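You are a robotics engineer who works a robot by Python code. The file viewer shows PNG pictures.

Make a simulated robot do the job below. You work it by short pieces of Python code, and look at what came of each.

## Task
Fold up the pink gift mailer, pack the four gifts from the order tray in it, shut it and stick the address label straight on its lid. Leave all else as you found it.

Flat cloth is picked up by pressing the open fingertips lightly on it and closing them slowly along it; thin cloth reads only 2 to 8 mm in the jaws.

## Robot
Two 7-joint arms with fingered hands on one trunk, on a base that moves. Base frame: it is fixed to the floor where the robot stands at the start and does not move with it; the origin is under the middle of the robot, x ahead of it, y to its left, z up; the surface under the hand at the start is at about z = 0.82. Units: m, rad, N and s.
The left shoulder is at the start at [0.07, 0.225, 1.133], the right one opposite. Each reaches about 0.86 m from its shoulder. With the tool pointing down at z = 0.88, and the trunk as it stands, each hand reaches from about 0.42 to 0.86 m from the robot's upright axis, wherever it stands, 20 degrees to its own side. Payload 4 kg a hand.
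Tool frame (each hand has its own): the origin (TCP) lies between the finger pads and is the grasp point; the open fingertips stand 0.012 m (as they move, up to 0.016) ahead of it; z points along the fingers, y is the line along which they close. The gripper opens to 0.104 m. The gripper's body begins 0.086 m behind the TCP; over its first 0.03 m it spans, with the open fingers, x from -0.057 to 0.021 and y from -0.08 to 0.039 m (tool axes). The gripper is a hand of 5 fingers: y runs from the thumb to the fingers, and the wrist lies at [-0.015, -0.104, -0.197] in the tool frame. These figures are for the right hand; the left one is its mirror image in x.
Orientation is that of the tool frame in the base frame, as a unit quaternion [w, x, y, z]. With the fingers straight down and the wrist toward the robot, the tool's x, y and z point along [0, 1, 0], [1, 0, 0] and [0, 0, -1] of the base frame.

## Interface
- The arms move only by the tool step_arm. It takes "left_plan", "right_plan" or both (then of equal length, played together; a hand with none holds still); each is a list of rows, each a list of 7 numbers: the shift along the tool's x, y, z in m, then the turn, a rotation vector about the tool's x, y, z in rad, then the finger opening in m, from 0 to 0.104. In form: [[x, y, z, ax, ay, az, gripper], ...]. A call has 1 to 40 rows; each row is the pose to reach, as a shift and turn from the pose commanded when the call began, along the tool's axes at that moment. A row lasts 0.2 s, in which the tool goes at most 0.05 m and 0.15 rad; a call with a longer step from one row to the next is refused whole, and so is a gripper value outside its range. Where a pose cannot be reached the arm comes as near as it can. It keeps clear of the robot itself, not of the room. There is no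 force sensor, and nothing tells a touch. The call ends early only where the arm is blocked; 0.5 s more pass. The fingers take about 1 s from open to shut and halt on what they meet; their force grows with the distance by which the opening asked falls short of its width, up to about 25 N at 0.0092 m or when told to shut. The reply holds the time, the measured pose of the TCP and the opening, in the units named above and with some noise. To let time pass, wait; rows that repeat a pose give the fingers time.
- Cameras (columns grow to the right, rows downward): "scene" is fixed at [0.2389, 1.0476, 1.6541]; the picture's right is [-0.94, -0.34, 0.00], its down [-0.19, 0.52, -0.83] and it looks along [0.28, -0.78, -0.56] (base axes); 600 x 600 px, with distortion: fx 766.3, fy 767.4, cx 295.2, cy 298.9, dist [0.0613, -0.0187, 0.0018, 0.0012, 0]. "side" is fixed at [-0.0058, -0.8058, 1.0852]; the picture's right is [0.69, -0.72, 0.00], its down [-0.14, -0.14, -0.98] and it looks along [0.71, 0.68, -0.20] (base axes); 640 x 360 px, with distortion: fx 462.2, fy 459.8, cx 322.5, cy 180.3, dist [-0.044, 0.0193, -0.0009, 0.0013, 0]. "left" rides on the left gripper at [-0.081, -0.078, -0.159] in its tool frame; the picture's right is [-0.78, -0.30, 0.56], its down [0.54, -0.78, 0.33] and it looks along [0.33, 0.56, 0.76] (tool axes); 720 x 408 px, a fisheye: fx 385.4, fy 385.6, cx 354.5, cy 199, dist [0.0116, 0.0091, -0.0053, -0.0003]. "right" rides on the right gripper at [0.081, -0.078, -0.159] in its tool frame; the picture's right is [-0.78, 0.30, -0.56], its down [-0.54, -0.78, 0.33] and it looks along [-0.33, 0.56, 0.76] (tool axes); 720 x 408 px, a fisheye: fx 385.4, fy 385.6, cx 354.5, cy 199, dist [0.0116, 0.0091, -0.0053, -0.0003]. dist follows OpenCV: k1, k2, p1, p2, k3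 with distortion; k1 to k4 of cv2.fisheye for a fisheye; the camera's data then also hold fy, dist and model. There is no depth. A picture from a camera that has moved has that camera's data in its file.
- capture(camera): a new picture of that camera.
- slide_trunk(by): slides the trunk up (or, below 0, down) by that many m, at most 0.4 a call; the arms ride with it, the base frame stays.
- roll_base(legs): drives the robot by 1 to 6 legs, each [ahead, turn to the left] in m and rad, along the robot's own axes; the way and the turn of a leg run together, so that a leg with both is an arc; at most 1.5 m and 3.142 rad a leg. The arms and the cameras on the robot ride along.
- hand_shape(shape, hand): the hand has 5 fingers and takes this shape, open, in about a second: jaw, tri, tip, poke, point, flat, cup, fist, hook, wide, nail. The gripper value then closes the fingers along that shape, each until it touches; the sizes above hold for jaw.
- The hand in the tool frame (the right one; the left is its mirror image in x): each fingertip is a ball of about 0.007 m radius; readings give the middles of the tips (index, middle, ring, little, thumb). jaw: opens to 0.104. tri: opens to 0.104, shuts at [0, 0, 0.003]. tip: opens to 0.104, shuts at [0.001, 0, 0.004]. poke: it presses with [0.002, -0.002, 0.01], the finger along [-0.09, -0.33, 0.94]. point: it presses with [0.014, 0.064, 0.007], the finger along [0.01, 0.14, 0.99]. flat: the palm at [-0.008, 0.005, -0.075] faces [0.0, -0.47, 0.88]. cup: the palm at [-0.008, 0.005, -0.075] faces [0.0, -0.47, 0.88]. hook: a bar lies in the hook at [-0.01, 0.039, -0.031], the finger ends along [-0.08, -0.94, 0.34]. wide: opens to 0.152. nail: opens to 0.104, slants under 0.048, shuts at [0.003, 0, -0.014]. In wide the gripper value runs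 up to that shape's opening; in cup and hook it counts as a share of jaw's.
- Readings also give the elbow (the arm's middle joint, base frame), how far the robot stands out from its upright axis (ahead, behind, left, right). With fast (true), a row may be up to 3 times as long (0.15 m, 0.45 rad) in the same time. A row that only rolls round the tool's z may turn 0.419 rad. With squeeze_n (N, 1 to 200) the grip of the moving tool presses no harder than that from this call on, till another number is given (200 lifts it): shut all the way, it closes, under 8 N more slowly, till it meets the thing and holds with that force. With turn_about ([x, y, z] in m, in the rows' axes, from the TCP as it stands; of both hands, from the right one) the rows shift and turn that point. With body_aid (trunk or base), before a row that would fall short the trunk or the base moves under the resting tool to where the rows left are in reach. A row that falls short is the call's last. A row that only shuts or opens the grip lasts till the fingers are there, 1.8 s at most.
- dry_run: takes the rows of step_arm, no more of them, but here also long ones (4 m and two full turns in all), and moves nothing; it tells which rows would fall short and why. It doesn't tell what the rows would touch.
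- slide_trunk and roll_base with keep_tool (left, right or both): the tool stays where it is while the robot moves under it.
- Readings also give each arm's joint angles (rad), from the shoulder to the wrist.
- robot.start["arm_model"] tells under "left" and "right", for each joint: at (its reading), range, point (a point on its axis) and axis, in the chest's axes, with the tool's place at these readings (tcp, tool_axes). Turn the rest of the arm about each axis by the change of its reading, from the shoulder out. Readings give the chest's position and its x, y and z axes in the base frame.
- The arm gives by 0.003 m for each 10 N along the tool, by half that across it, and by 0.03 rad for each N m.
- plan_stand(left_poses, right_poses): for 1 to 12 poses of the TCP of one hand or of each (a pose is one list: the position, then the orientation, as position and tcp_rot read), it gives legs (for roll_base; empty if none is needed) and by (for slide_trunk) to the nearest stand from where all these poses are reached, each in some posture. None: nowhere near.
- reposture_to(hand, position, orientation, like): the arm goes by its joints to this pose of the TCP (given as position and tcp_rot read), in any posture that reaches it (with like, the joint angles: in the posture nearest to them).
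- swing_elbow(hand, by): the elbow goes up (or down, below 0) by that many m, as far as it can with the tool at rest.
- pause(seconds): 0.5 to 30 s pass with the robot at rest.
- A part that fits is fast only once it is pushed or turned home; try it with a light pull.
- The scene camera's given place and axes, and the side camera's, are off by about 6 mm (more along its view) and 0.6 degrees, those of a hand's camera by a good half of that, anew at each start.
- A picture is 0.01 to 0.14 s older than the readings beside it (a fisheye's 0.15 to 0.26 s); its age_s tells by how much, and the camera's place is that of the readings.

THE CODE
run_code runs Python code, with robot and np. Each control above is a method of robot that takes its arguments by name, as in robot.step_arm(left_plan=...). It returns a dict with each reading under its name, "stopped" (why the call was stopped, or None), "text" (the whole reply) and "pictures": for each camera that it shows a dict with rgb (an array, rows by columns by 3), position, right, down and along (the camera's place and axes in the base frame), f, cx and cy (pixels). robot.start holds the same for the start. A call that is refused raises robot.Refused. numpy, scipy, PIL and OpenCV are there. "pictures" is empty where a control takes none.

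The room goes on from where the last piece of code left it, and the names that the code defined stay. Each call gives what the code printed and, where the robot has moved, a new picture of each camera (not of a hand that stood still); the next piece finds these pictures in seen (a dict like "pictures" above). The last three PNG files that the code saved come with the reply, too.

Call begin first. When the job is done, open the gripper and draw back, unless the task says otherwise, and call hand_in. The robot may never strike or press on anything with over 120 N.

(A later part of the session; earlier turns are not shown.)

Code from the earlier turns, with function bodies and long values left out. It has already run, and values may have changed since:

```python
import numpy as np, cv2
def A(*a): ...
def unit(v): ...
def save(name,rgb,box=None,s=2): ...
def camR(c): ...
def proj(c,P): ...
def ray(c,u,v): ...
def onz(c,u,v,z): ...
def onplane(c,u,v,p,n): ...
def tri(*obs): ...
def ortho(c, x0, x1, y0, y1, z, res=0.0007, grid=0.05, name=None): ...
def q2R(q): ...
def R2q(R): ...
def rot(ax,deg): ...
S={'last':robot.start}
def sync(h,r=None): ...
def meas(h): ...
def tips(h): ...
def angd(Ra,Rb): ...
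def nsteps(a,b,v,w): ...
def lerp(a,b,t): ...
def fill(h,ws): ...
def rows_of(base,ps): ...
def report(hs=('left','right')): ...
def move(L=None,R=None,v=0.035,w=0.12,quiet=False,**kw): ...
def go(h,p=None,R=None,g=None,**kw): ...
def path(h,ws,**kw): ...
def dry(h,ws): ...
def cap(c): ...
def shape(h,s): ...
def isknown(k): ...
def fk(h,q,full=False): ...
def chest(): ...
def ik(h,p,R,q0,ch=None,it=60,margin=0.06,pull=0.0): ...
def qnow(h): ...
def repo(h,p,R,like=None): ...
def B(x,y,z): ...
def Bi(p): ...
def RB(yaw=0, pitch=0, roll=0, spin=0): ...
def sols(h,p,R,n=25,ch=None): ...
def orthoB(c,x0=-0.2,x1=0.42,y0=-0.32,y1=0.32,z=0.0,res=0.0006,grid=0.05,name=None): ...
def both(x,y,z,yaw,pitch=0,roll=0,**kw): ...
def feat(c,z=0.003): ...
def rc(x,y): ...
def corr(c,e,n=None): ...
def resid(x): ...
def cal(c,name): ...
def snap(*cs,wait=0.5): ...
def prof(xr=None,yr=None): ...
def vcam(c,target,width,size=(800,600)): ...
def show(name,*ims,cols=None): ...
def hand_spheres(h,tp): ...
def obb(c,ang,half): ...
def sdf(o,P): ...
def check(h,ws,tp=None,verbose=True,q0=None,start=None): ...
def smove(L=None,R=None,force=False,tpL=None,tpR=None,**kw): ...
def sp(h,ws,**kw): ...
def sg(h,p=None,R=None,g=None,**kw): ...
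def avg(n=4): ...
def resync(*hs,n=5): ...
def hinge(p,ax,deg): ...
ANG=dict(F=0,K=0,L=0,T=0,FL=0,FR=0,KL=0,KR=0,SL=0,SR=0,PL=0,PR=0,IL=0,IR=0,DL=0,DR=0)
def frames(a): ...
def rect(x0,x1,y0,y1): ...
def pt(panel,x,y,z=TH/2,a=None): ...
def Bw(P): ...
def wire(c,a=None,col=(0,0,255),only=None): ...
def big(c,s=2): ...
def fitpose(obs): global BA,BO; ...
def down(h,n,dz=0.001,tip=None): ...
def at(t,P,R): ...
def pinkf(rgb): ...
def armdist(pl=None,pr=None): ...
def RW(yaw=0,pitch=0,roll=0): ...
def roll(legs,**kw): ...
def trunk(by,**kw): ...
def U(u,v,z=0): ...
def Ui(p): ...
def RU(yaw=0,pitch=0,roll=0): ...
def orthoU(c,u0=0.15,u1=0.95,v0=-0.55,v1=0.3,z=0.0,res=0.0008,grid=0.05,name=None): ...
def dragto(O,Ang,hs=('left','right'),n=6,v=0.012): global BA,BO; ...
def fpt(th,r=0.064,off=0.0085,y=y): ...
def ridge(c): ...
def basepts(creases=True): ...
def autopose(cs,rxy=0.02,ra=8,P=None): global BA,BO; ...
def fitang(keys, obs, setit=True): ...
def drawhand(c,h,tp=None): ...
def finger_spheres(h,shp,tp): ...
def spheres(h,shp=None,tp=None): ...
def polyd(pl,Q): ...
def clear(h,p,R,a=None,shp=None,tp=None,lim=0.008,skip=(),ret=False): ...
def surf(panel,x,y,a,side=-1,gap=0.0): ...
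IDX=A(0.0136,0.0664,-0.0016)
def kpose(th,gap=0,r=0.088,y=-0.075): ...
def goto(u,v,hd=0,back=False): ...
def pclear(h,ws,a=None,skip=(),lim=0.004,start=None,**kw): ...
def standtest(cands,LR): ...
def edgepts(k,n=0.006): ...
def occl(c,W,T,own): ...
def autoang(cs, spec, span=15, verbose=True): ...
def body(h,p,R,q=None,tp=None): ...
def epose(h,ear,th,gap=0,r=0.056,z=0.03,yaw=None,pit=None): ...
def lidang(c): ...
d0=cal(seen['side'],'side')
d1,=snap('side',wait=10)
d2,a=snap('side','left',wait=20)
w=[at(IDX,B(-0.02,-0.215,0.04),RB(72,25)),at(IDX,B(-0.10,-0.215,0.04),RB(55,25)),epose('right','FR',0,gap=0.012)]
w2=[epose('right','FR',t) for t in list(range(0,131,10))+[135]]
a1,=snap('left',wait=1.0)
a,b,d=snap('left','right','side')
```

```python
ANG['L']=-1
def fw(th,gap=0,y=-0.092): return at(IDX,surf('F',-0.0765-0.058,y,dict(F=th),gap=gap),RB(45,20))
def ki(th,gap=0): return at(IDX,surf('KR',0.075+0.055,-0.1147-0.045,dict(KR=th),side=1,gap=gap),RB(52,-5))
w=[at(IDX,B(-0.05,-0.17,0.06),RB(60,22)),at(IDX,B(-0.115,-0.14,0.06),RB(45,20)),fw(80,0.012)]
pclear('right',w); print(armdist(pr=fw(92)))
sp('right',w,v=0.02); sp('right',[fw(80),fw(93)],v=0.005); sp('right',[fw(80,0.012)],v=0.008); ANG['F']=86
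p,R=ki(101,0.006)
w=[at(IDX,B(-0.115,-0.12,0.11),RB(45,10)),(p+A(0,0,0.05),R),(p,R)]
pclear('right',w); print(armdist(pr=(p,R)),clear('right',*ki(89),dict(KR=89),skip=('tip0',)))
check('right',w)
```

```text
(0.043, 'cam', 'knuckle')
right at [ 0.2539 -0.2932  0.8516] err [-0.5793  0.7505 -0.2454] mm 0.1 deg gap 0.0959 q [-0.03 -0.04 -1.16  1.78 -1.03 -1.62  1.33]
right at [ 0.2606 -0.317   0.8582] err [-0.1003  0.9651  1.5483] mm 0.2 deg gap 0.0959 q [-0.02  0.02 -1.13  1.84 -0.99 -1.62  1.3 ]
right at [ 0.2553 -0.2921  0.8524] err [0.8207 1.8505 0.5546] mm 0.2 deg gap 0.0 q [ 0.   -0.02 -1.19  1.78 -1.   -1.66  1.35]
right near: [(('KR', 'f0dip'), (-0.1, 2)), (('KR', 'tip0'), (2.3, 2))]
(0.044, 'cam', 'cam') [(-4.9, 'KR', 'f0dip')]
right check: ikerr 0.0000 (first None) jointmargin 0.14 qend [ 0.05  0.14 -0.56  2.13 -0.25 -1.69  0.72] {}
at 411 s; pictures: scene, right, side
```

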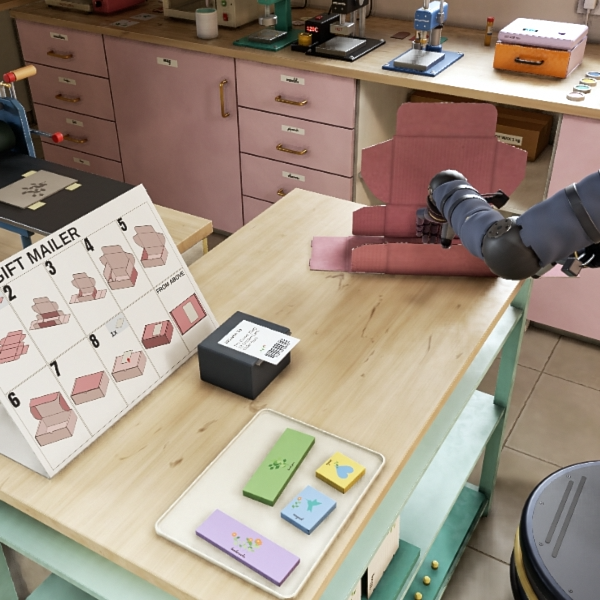

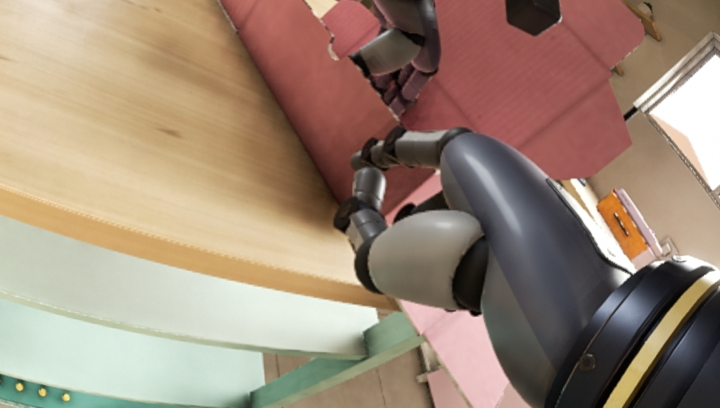

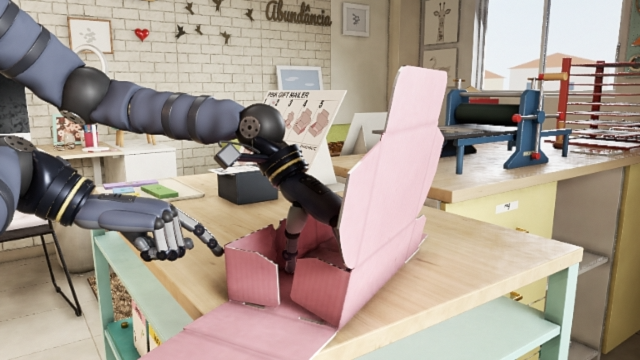

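```python
p,R=ki(101,0.012)
w=[at(IDX,B(-0.115,-0.12,0.11),RB(45,10)),(p+A(0,0,0.05),R),(p,R)]
sp('right',w,v=0.02); sp('right',[ki(101),ki(94)],v=0.004); ANG['KR']=91
sp('right',[(p,R),(p+A(0,0,0.045),R)],v=0.01)
w=[at(IDX,B(0.02,-0.2,0.10),RB(75,20)),at(IDX,B(0.09,-0.215,0.06),RB(110,30)),at(IDX,B(0.115,-0.17,0.06),RB(120,35)),kpose(80,0.012,r=0.06,y=-0.09)]
pclear('right',w); sp('right',w,v=0.02)
sp('right',[kpose(t,r=0.06,y=-0.09) for t in (80,86,93)],v=0.004)
sp('right',[kpose(80,0.012,r=0.06,y=-0.09),at(IDX,B(0.115,-0.19,0.07),RB(115,30))],v=0.01); ANG['K']=88
sp('right',[at(IDX,B(0.05,-0.24,0.10),RB(90,15))],v=0.02)
a,b,d=snap('left','right','side'); autopose([a,b],0.006,3)
autoang([a,b,d],[(['K','L'],['K','L','T','DR','DL']),(['F'],['F','FL']),(['FR'],['FR']),(['KR'],['KR'])],6)
show('a.png',wire(big(a)),wire(big(b)),cols=1)
```

```text
right at [ 0.2912 -0.4459  0.887 ] err [-1.3451 -0.0292  0.788 ] mm 0.4 deg gap 0.0 q [ 0.12  0.23 -0.64  2.12 -0.17 -1.71  0.84]
right at [ 0.2752 -0.4449  0.8865] err [ 0.1978  1.4059 -0.392 ] mm 0.3 deg gap 0.0 q [ 0.08  0.24 -0.65  2.17 -0.19 -1.72  0.84]
right at [ 0.2918 -0.4447  0.9305] err [-0.7451  1.1708 -0.712 ] mm 0.3 deg gap 0.0 q [ 0.2   0.2  -0.63  2.2  -0.15 -1.86  0.8 ]
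right at [ 0.3455 -0.5661  0.8341] err [-0.5698  0.1441 -0.5072] mm 0.4 deg gap 0.0 q [ 0.12  0.73 -0.47  1.39 -0.82  0.77  1.34]
right at [ 0.3368 -0.5434  0.8439] err [0.6178 0.267  0.0827] mm 0.4 deg gap 0.0962 q [ 0.11  0.82 -0.57  1.57 -0.91  0.57  1.51]
right at [ 0.2409 -0.5976  0.8575] err [0.562  1.8246 1.0856] mm 0.2 deg gap 0.0962 q [-0.35  1.04 -0.28  1.83 -0.77  0.45  1.43]
right at [ 0.1522 -0.5287  0.9033] err [-0.2436  2.9091  1.0311] mm 0.3 deg gap 0.0962 q [-0.38  1.34 -0.7   2.49 -0.45 -0.7   1.34]
pose moved [-2.3  0.6] mm 0.0 deg score 0.67 u,v [ 0.4952 -0.3057] rel table -64.9
{'K': 87.1, 'L': -0.2} score 0.73 (median 0.56)
{'F': 87.9} score 1.27 (median 1.07)
{'FR': 96.7} score 2.21 (median 2.05)
{'KR': 88.3} score 2.14 (median 1.88)
at 430 s; pictures: scene, right, side, a.png
```

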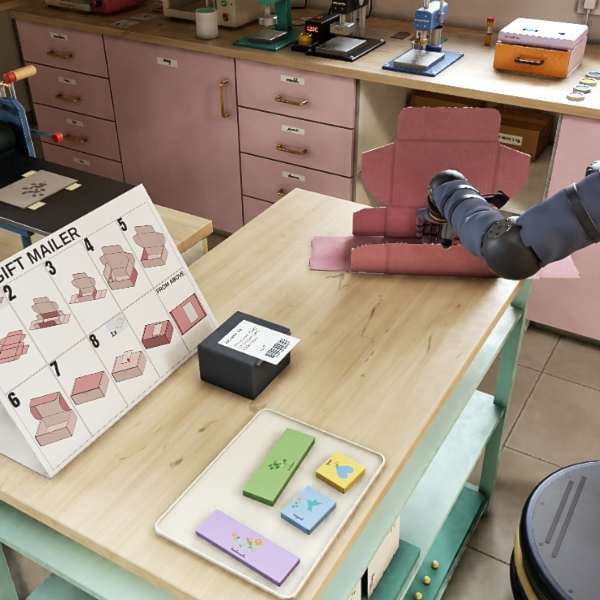

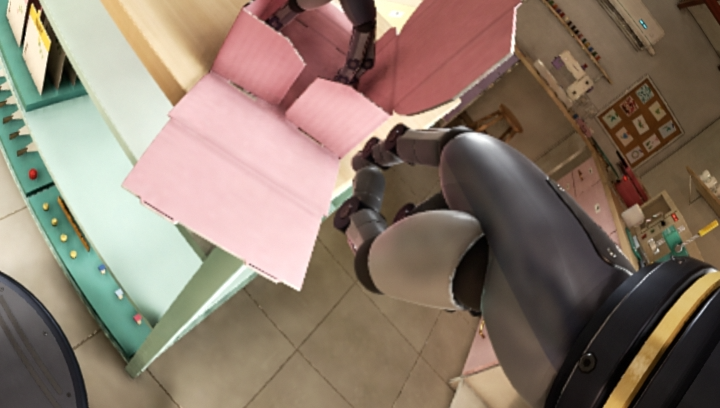

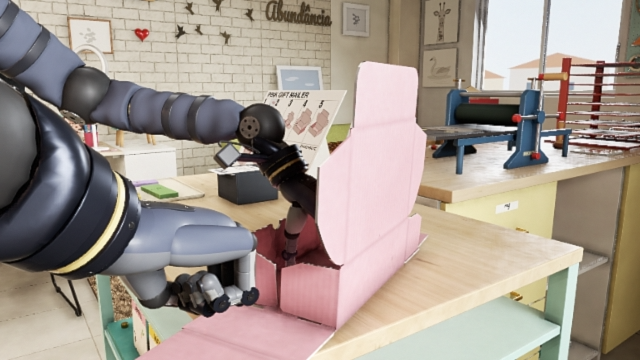

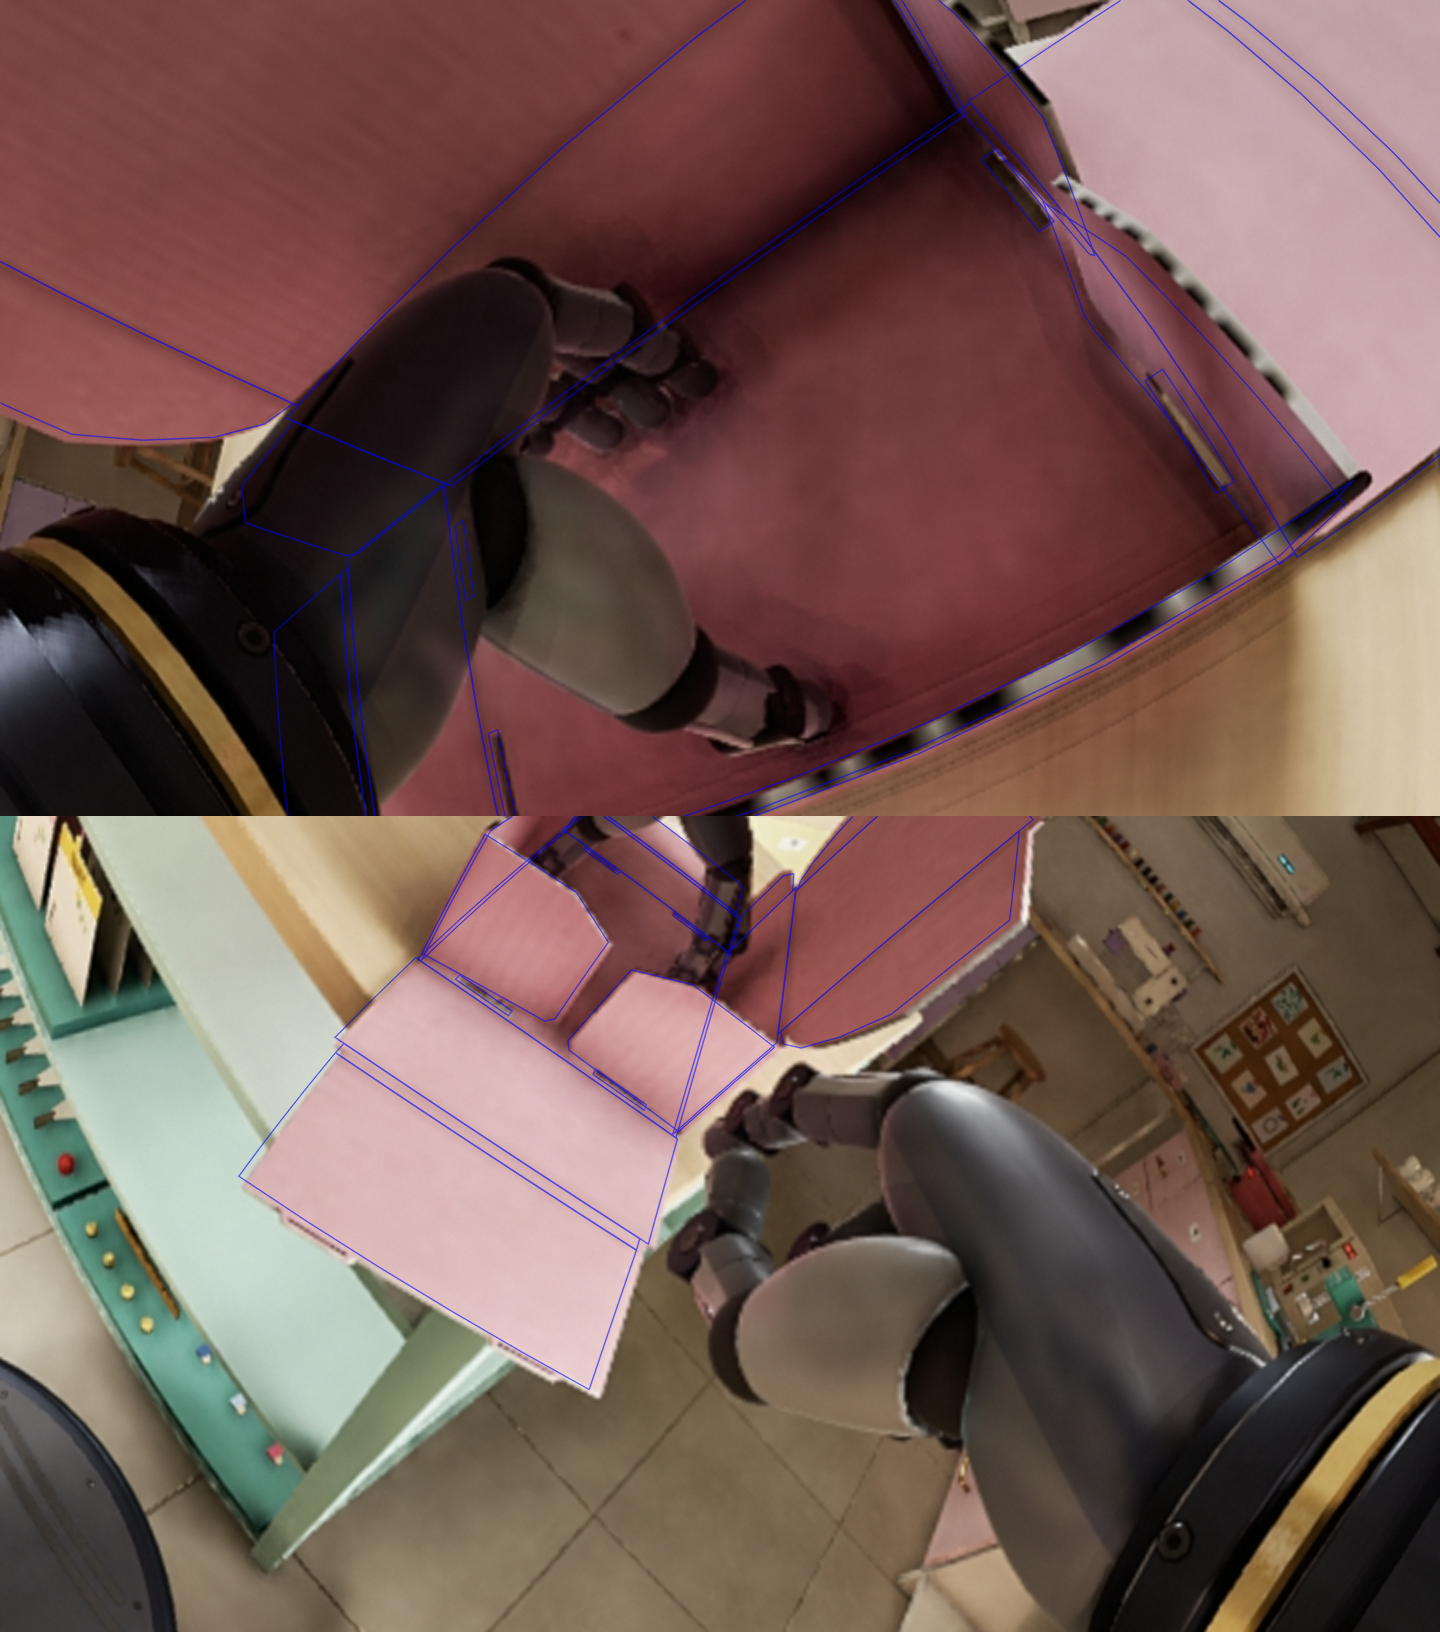

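```python
ANG.update(FR=92,KR=88,L=0)
def jawtips(h,g):
    s=g/0.104; m=A(1 if h=='right' else -1,1,1)
    o=A([[0.006,0.059,0.003],[-0.011,0.059,0.004],[-0.028,0.06,0],[-0.043,0.057,-0.019],[0,-0.06,0.002]]); c=A([[0.006,0.007,0.004],[-0.011,0.007,0.004],[-0.027,0.008,0],[-0.042,0.01,-0.012],[0,-0.008,0.003]])
    return (c+(o-c)*s)*m
def sidepose(h,Sa,rho,d,pit=None,g=None,zt=None,x=-0.008,gap=0.0,tgap=0.0):
    n='R' if h=='right' else 'L'; s=-1 if n=='R' else 1
    a={'S'+n:Sa,'P'+n:rho/2,'I'+n:rho/2}
    F=Bi(surf('I'+n,x,s*(0.1998+d),a,gap=gap))
    if pit is None:
        T=A(x,s*(0.1176+0.0085+tgap),zt); v=F-T; g=np.linalg.norm(v)-0.0145; pit=np.degrees(np.arctan2(v[2],-s*v[1]))
    R=RB(-s*90,pit); g=float(np.clip(g,0,0.104)); tp=jawtips(h,g)
    return (Bw(F)-R@A(0,tp[0][1],0.0035),R,g),a
PATH1=[(0,0,.035,76,.104),(5,8,.035,74,.104),(12,14,.035,72,.104),(22,17,.035,68,.104),(35,18,.035,62,.104),(50,18,.035,55,.104),(65,18,.035,50,.104),(78,18,.035,47,.104),(89,20,.036,45,.104)]
PATH2=[(90,35,.042,46,.10),(90,50,.047,48,.098),(90,65,.05,50,.094),(90,78,.052,47,.085)]
PATH3=[(90,r,.052,None,None,zt) for r,zt in ((90,.032),(102,.03),(114,.028),(126,.026),(138,.025),(150,.025),(160,.025),(168,.025),(174,.025),(180,.025))]
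for q in PATH1+PATH2+PATH3:
    w,a=sidepose('right',*q); T=Bi(w[0]+w[1]@jawtips('right',w[2])[4])
    print(q[:2],'g %.3f'%w[2],'thumb',T.round(3),clear('right',w[0],w[1],a,'jaw',jawtips('right',w[2]),lim=0.004,skip=('tip0','tip1','tip2')),clear('left',B(-0.008,0.035,0.0125),RB(),a,skip=('tip0','tip1','tip2','tip4'),lim=0.005))
standtest([(0,-0.1,0),(-0.1,-0.1,0),(-0.13,-0.12,0),(-0.15,-0.09,0)],dict(right=[sidepose('right',*q)[0] for q in PATH1+PATH2+PATH3],left=[(B(-0.008,0.035,0.0125),RB())]))
```

```text
(0, 0) g 0.104 thumb [-0.008 -0.265 -0.122] [(-6.7, 'IR', 'f2dip')] []
(5, 8) g 0.104 thumb [-0.008 -0.27  -0.105] [(-2.5, 'IR', 'f2dip')] []
(12, 14) g 0.104 thumb [-0.008 -0.271 -0.086] [(1.1, 'IR', 'f1dip')] []
(22, 17) g 0.104 thumb [-0.008 -0.272 -0.061] [(3.9, 'IR', 'f1dip')] []
(35, 18) g 0.104 thumb [-0.008 -0.269 -0.032] [] []
(50, 18) g 0.104 thumb [-0.008 -0.26  -0.002] [] []
(65, 18) g 0.104 thumb [-0.008 -0.242  0.02 ] [] []
(78, 18) g 0.104 thumb [-0.008 -0.221  0.032] [] []
(89, 20) g 0.104 thumb [-0.008 -0.199  0.037] [] []
(90, 35) g 0.100 thumb [-0.008 -0.179  0.041] [] []
(90, 50) g 0.098 thumb [-0.008 -0.161  0.037] [] []
(90, 65) g 0.094 thumb [-0.008 -0.143  0.029] [] []
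(90, 78) g 0.085 thumb [-0.008 -0.133  0.029] [] []
(90, 90) g 0.073 thumb [-0.008 -0.127  0.033] [(1.2, 'SR', 'tip4')] []
(90, 102) g 0.068 thumb [-0.008 -0.127  0.031] [(1.1, 'SR', 'tip4')] []
(90, 114) g 0.062 thumb [-0.008 -0.127  0.029] [(1.0, 'SR', 'tip4')] []
(90, 126) g 0.054 thumb [-0.008 -0.127  0.027] [(0.9, 'SR', 'tip4')] []
(90, 138) g 0.046 thumb [-0.008 -0.127  0.026] [(0.8, 'SR', 'tip4')] []
(90, 150) g 0.036 thumb [-0.008 -0.127  0.026] [(0.7, 'SR', 'tip4')] []
(90, 160) g 0.027 thumb [-0.008 -0.127  0.026] [(0.6, 'SR', 'tip4')] []
(90, 168) g 0.020 thumb [-0.008 -0.127  0.026] [(0.6, 'SR', 'tip4'), (3.9, 'IR', 'tip3')] []
(90, 174) g 0.015 thumb [-0.008 -0.127  0.026] [(0.5, 'SR', 'tip4'), (3.3, 'IR', 'tip3')] []
(90, 180) g 0.010 thumb [-0.008 -0.127  0.026] [(0.5, 'SR', 'tip4'), (2.7, 'IR', 'tip3')] []
(0, -0.1, 0)  right err 0.000 margin 0.13 elbowz 0.14 left err 0.000 margin 0.33 elbowz 0.31
(-0.1, -0.1, 0)  right err 0.000 margin 0.28 elbowz 0.08 left err 0.000 margin 0.54 elbowz 0.23
(-0.13, -0.12, 0)  right err 0.000 margin 0.25 elbowz 0.06 left err 0.000 margin 0.49 elbowz 0.22
(-0.15, -0.09, 0)  right err 0.000 margin 0.12 elbowz 0.04 left err 0.000 margin 0.61 elbowz 0.19
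at 430 s; pictures: none, as the robot has not moved
```

```python
PATH1[0]=(0,0,.035,84,.104); PATH1[1]=(5,8,.035,80,.104); PATH1[2]=(12,14,.035,75,.104)
sp('left',[(B(-0.008,0.0,0.025),),(B(-0.006,0.035,0.025),)],v=0.008)
sp('right',[at(IDX,B(0.02,-0.26,0.14),RB(90,25))])
roll([[-0.10,0]],keep_tool='left'); sync('right')
trunk(-0.08,keep_tool='both'); shape('right','jaw'); resync('left','right',n=1)
sg('left',B(-0.006,0.035,0.0085),v=0.006)
FT=A(0,0.059,0.0035)
w=[at(FT,B(-0.008,-0.31,0.08),RB(90,60)),at(FT,B(-0.008,-0.31,-0.03),RB(90,84)),sidepose('right',*PATH1[0],gap=0.02)[0]]
pclear('right',w); check('right',w+[sidepose('right',*q)[0] for q in PATH1]); print(dry('right',w+[sidepose('right',*q)[0] for q in PATH1+PATH2+PATH3]))
a,b=snap('left','right'); autopose([a,b],0.006,3)
```

```text
left at [ 0.4646 -0.3767  0.8469] err [1.7172 0.2604 0.9   ] mm 0.0 deg gap 0.0863 q [ 0.91  0.35 -1.23  1.26  1.16 -0.84 -0.34]
right check: ikerr 0.0139 (first 0) jointmargin 0.02 qend [-0.7   1.31 -0.59  2.49 -1.05 -0.69  1.69] {} 
Traceback (most recent call last):
  File "code64", line 4, in <module>
    sp('right',[at(IDX,B(0.02,-0.26,0.14),RB(90,25))])
    ~~^^^^^^^^^^^^^^^^^^^^^^^^^^^^^^^^^^^^^^^^^^^^^^^^
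RuntimeError: path check failed
at 432 s; pictures: scene, left, side
```

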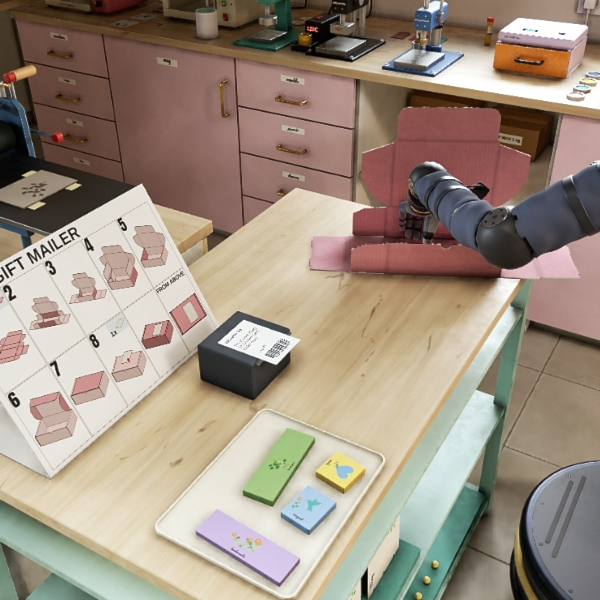

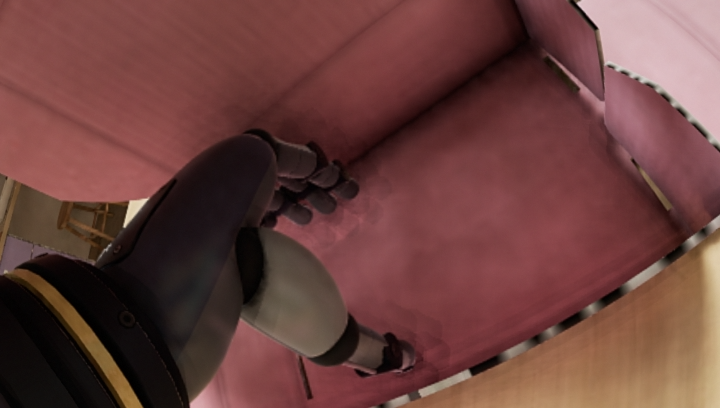

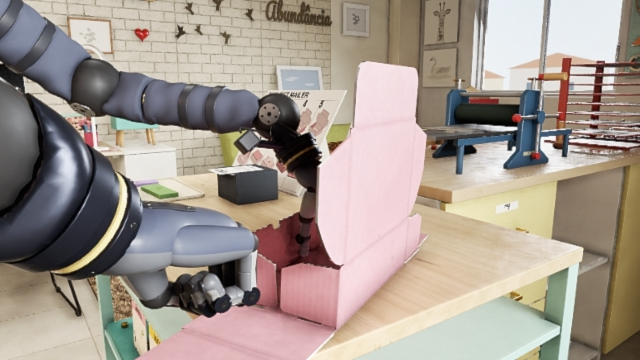

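```python
roll([[-0.11,0]],keep_tool='both')
sp('right',[at(IDX,B(0.02,-0.25,0.13),RB(90,25))])
trunk(-0.07,keep_tool='both'); shape('right','jaw'); resync('left','right',n=1)
sg('left',B(-0.006,0.035,0.0085),v=0.006)
FT=A(0,0.059,0.0035)
w=[at(FT,B(-0.008,-0.29,0.12),RB(90,50)),at(FT,B(-0.008,-0.305,0.02),RB(90,75)),at(FT,B(-0.008,-0.305,-0.03),RB(90,84)),sidepose('right',*PATH1[0],gap=0.02)[0]]
pclear('right',w); check('right',w+[sidepose('right',*q)[0] for q in PATH1]); print(dry('right',w+[sidepose('right',*q)[0] for q in PATH1+PATH2+PATH3]))
a,b=snap('left','right'); autopose([a,b],0.006,3)
```

```text
None [-0.2119, -0.2468, -0.192] {}
right at [ 0.1373 -0.4988  0.9232] err [-2.0297  2.9144  1.7119] mm 0.1 deg gap 0.0962 q [-0.17  1.12 -0.65  2.35 -0.27 -0.6   1.11]
None [-0.2123, -0.2462, 1.2266] {'right hand out of reach, approached as far as the arm can': 'row 1'}
left at [ 0.4615 -0.3778  0.8463] err [-1.3828 -0.8396  0.3   ] mm 0.2 deg gap 0.0863 q [ 1.12  0.07 -1.1   0.64  1.4  -0.94 -0.77]
right at [ 0.1377 -0.4985  0.9229] err [-1.6297  3.2144  1.4119] mm 0.1 deg gap 0.0943 q [-0.08  1.23 -0.62  2.49 -0.11 -0.7   1.1 ]
left at [ 0.4625 -0.3771  0.8346] err [-0.3828 -0.1396  5.1   ] mm 0.7 deg gap 0.0856 q [ 1.11  0.05 -1.08  0.58  1.41 -0.92 -0.83]
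right check: ikerr 0.0003 (first None) jointmargin 0.06 qend [ 0.22  0.72 -0.87  2.05 -0.63 -0.52  1.28] {('table', 'tip'): (0.0242, 'tip2', 4)} 
every row is in reach
right fingertips at the last pose, as now bent (base frame): [[0.374, -0.393, 0.847], [0.377, -0.409, 0.845], [0.382, -0.425, 0.849], [0.384, -0.44, 0.868], [0.261, -0.428, 0.85]]
pose moved [-0.3 -1.2] mm 0.7 deg score 0.71 u,v [ 0.4939 -0.3059] rel table -64.2
at 442 s; pictures: scene, right, left, side
```

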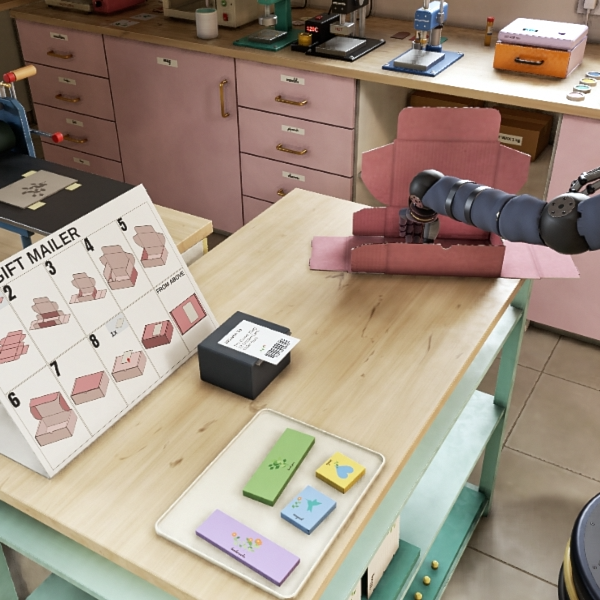

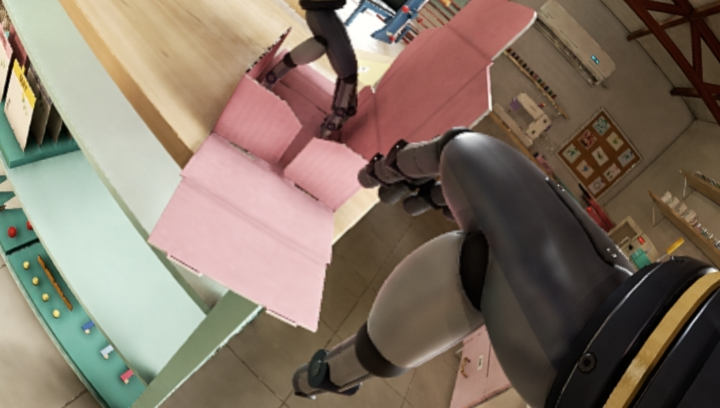

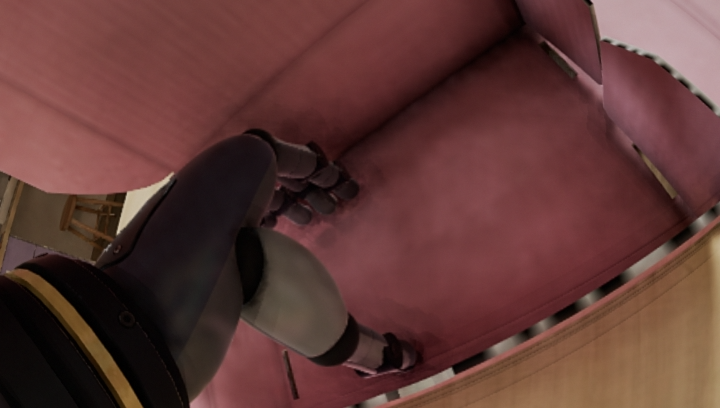

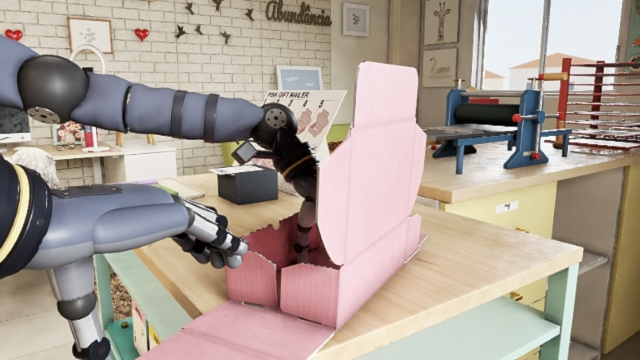

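```python
sp('right',w,v=0.025)
sp('right',[sidepose('right',*q)[0] for q in PATH1[:6]],v=0.008,w=0.06)
a1,d1=snap('left','side'); A1=sidepose('right',*PATH1[5])[1]
sp('right',[sidepose('right',*q)[0] for q in PATH1[6:]],v=0.008,w=0.06)
a,b,d=snap('left','right','side'); ANG.update(sidepose('right',*PATH1[-1])[1])
t=B(0,-0.14,0.07)
show('a.png',wire(a1,A1),wire(vcam(d1,t,0.4,(720,408)),A1),wire(a),wire(b),cols=2)
```

```text
right at [ 0.1925 -0.4444  0.7359] err [0.6314 0.7253 0.2109] mm 0.3 deg gap 0.0942 q [-0.1   0.02 -0.07  0.85 -0.32  1.4   0.27]
right at [ 0.2077 -0.4426  0.8691] err [-0.159   0.8555  0.0485] mm 0.2 deg gap 0.0948 q [-0.38  0.39 -0.3   2.01 -0.18  0.09  0.42]
right at [ 0.2728 -0.4269  0.9029] err [-1.5585 -1.5309  0.7361] mm 0.6 deg gap 0.0947 q [-0.05  0.46 -0.47  2.06 -0.07 -0.38  0.44]
at 458 s; pictures: scene, right, side, a.png
```

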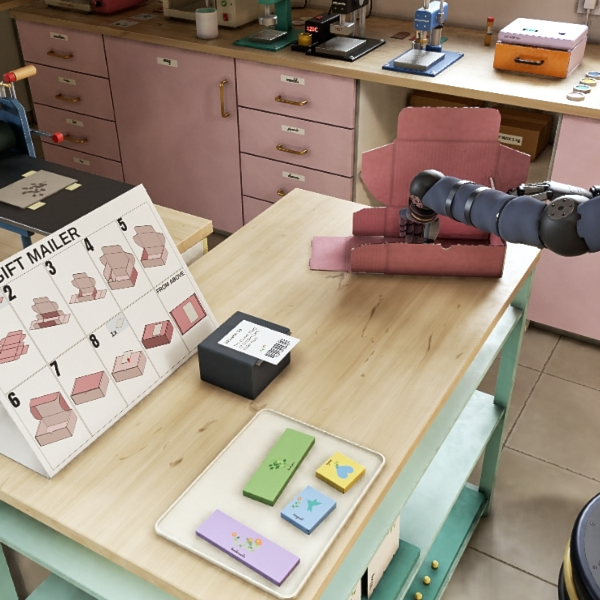

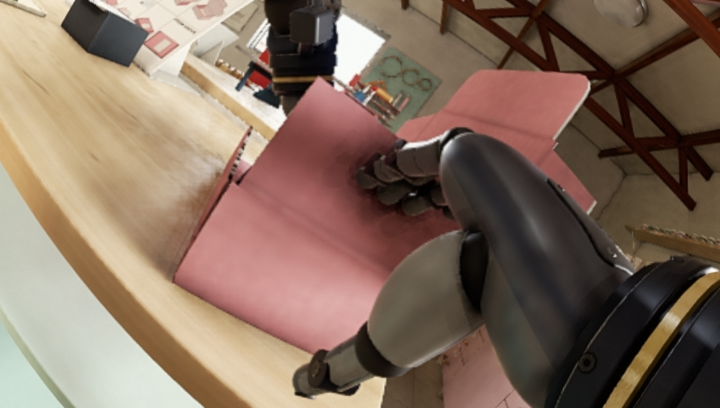

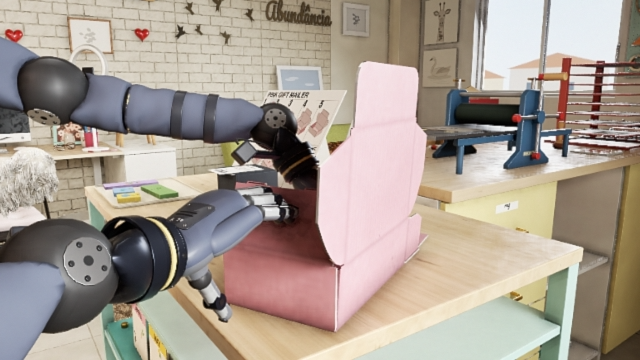

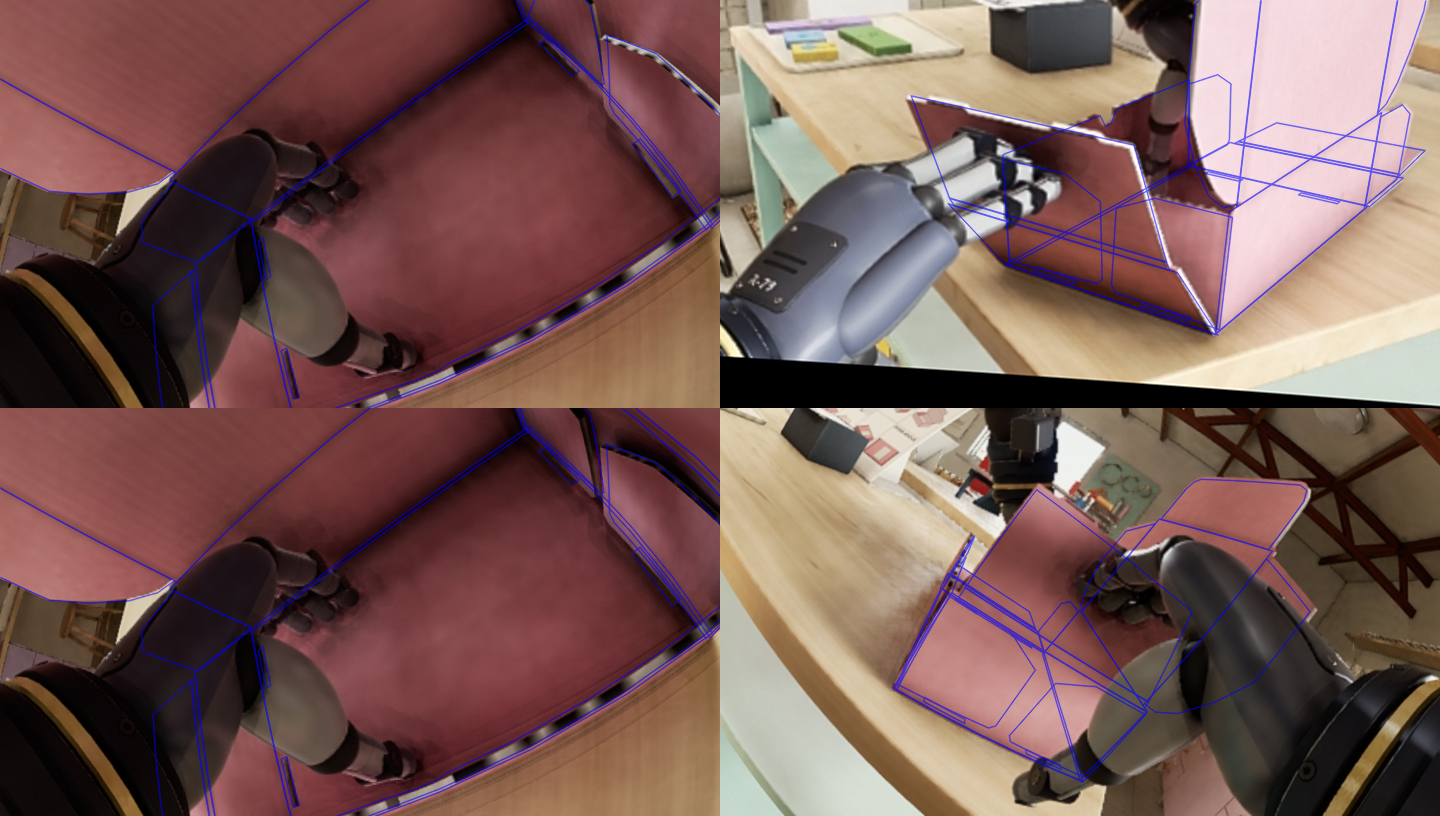

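```python
_rows_of=rows_of
def rows_of(base,ps):
    R=_rows_of(base,ps); g=base[2]; gf=R[-1][6]
    for r in R:
        if abs(r[6]-g)>=0.0035 and (abs(r[6]-gf)>=0.0035 or r[6]==gf): g=r[6]
        r[6]=float(g)
    R[-1][6]=float(gf)
    return R
sp('right',[sidepose('right',*q)[0] for q in PATH2+PATH3[:1]],v=0.006,w=0.05)
a1,d1=snap('left','side'); A1=sidepose('right',*PATH3[0])[1]
sp('right',[sidepose('right',*q)[0] for q in PATH3[1:4]],v=0.005,w=0.04)
a,b,d=snap('left','right','side'); ANG.update(sidepose('right',*PATH3[3])[1]); print(Bi(tips('right')))
t=B(0,-0.10,0.05)
show('a.png',wire(a1,A1),wire(vcam(d1,t,0.3,(720,408)),A1),wire(a),wire(b),cols=2)
```

```text
right at [ 0.3349 -0.4083  0.8866] err [-0.0718  0.5836  1.7426] mm 0.2 deg gap 0.0846 q [ 0.16  0.38 -0.57  1.86 -0.01 -0.43  0.43]
right at [ 0.3329 -0.4089  0.8652] err [-1.1091  0.2454 -0.1494] mm 0.1 deg gap 0.0607 q [ 0.32  0.42 -0.67  1.85  0.17 -0.77  0.4 ]
[[-0.013  -0.061   0.0572]
 [ 0.0013 -0.0639  0.0566]
 [ 0.0193 -0.0668  0.0588]
 [ 0.0341 -0.0729  0.0698]
 [-0.0083 -0.1254  0.0267]]
at 466 s; pictures: scene, right, side, a.png
```

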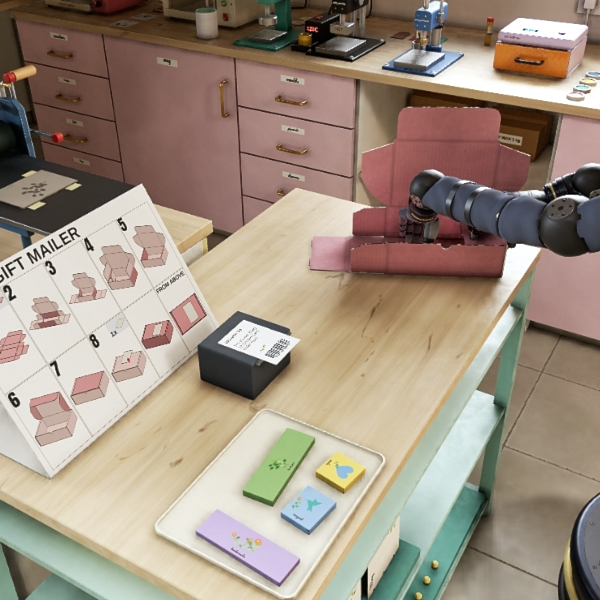

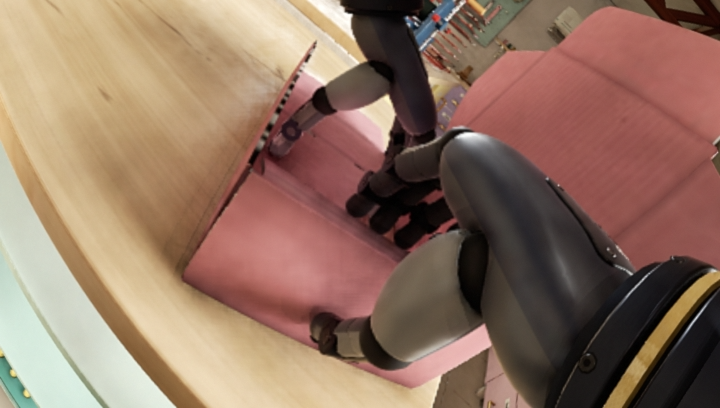

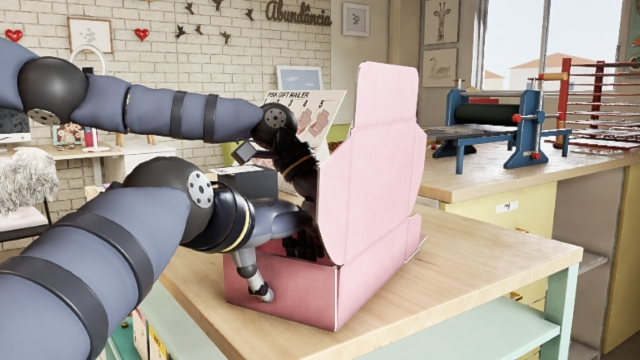

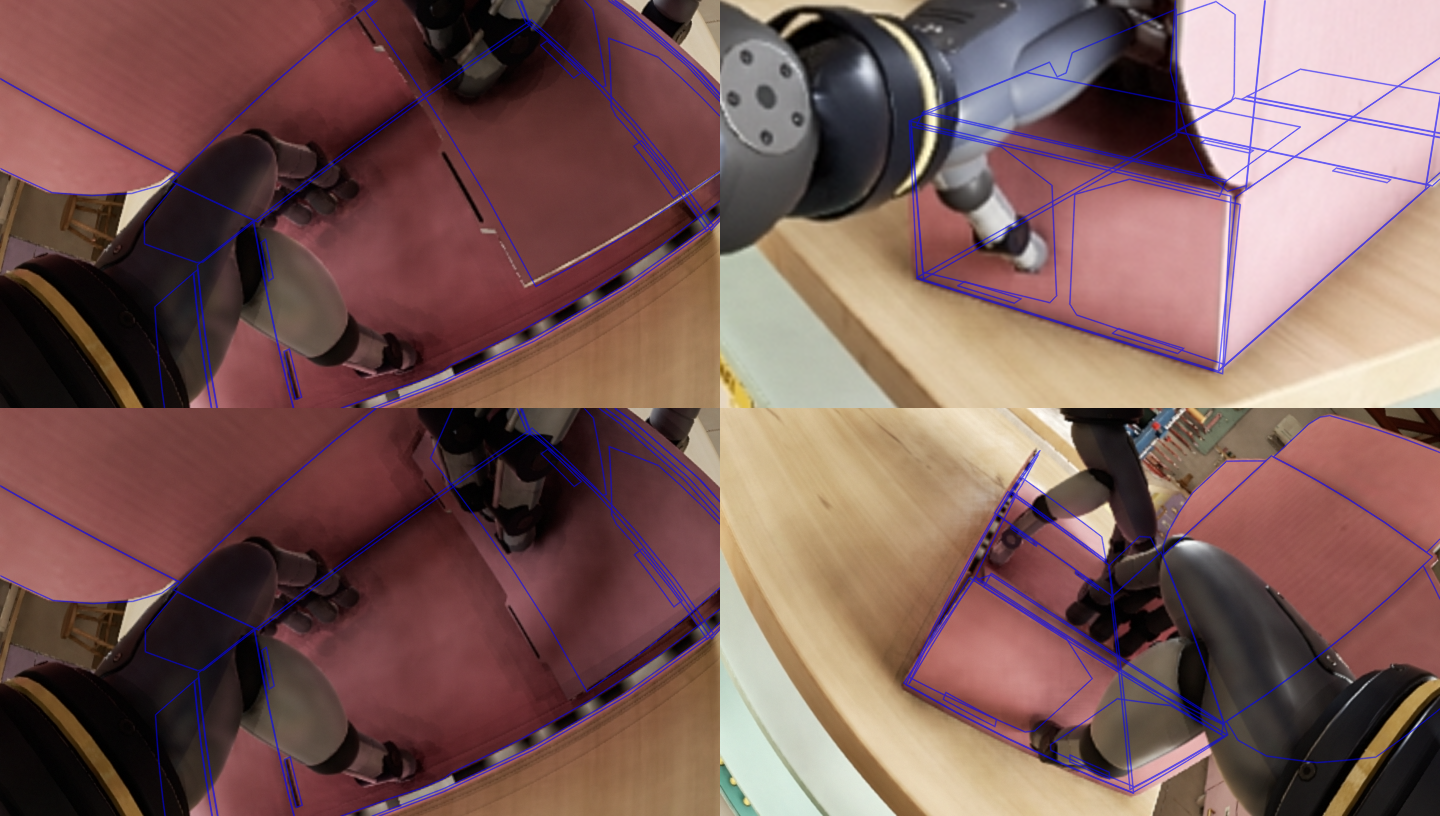

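```python
sp('right',[sidepose('right',*q)[0] for q in PATH3[4:7]],v=0.004,w=0.04)
a1,=snap('left'); print(Bi(tips('right')))
sp('right',[sidepose('right',*q)[0] for q in PATH3[7:]],v=0.003,w=0.04)
a2,=snap('left'); print(Bi(tips('right')))
go('right',g=0.002); a3,b=snap('left','right',wait=1); print(Bi(tips('right')),S['last']['right_finger_gap'])
ANG.update(SR=90,PR=90,IR=90); t=B(0,-0.11,0.03)
show('a.png',*[vcam(x,t,0.2,(720,500)) for x in (a1,a2,a3)],wire(vcam(a3,t,0.2,(720,500))),cols=2)
```

```text
right at [ 0.3245 -0.4125  0.853 ] err [-0.4934 -0.9025  0.0279] mm 0.3 deg gap 0.0355 q [ 0.47  0.39 -0.72  1.79  0.36 -1.1   0.35]
[[-0.0139 -0.0875  0.033 ]
 [ 0.0018 -0.0872  0.0315]
 [ 0.0189 -0.084   0.0358]
 [ 0.0347 -0.0886  0.0478]
 [-0.009  -0.1224  0.0288]]
right at [ 0.3189 -0.4128  0.8522] err [1.5803 0.8846 2.8534] mm 1.0 deg gap 0.0227 q [ 0.56  0.36 -0.74  1.74  0.44 -1.28  0.33]
[[-0.0138 -0.092   0.0286]
 [ 0.003  -0.092   0.0277]
 [ 0.0183 -0.0914  0.0317]
 [ 0.0346 -0.0929  0.0435]
 [-0.0086 -0.1261  0.0292]]
right at [ 0.3187 -0.4129  0.8522] err [1.3803 0.7846 2.8534] mm 1.2 deg gap 0.0227 q [ 0.56  0.36 -0.74  1.74  0.44 -1.28  0.33]
[[-0.0139 -0.092   0.0286]
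 [ 0.0029 -0.092   0.0277]
 [ 0.0184 -0.0926  0.0316]
 [ 0.0346 -0.0927  0.0435]
 [-0.0086 -0.1261  0.0292]] 0.0228
at 473 s; pictures: scene, right, side, a.png
```

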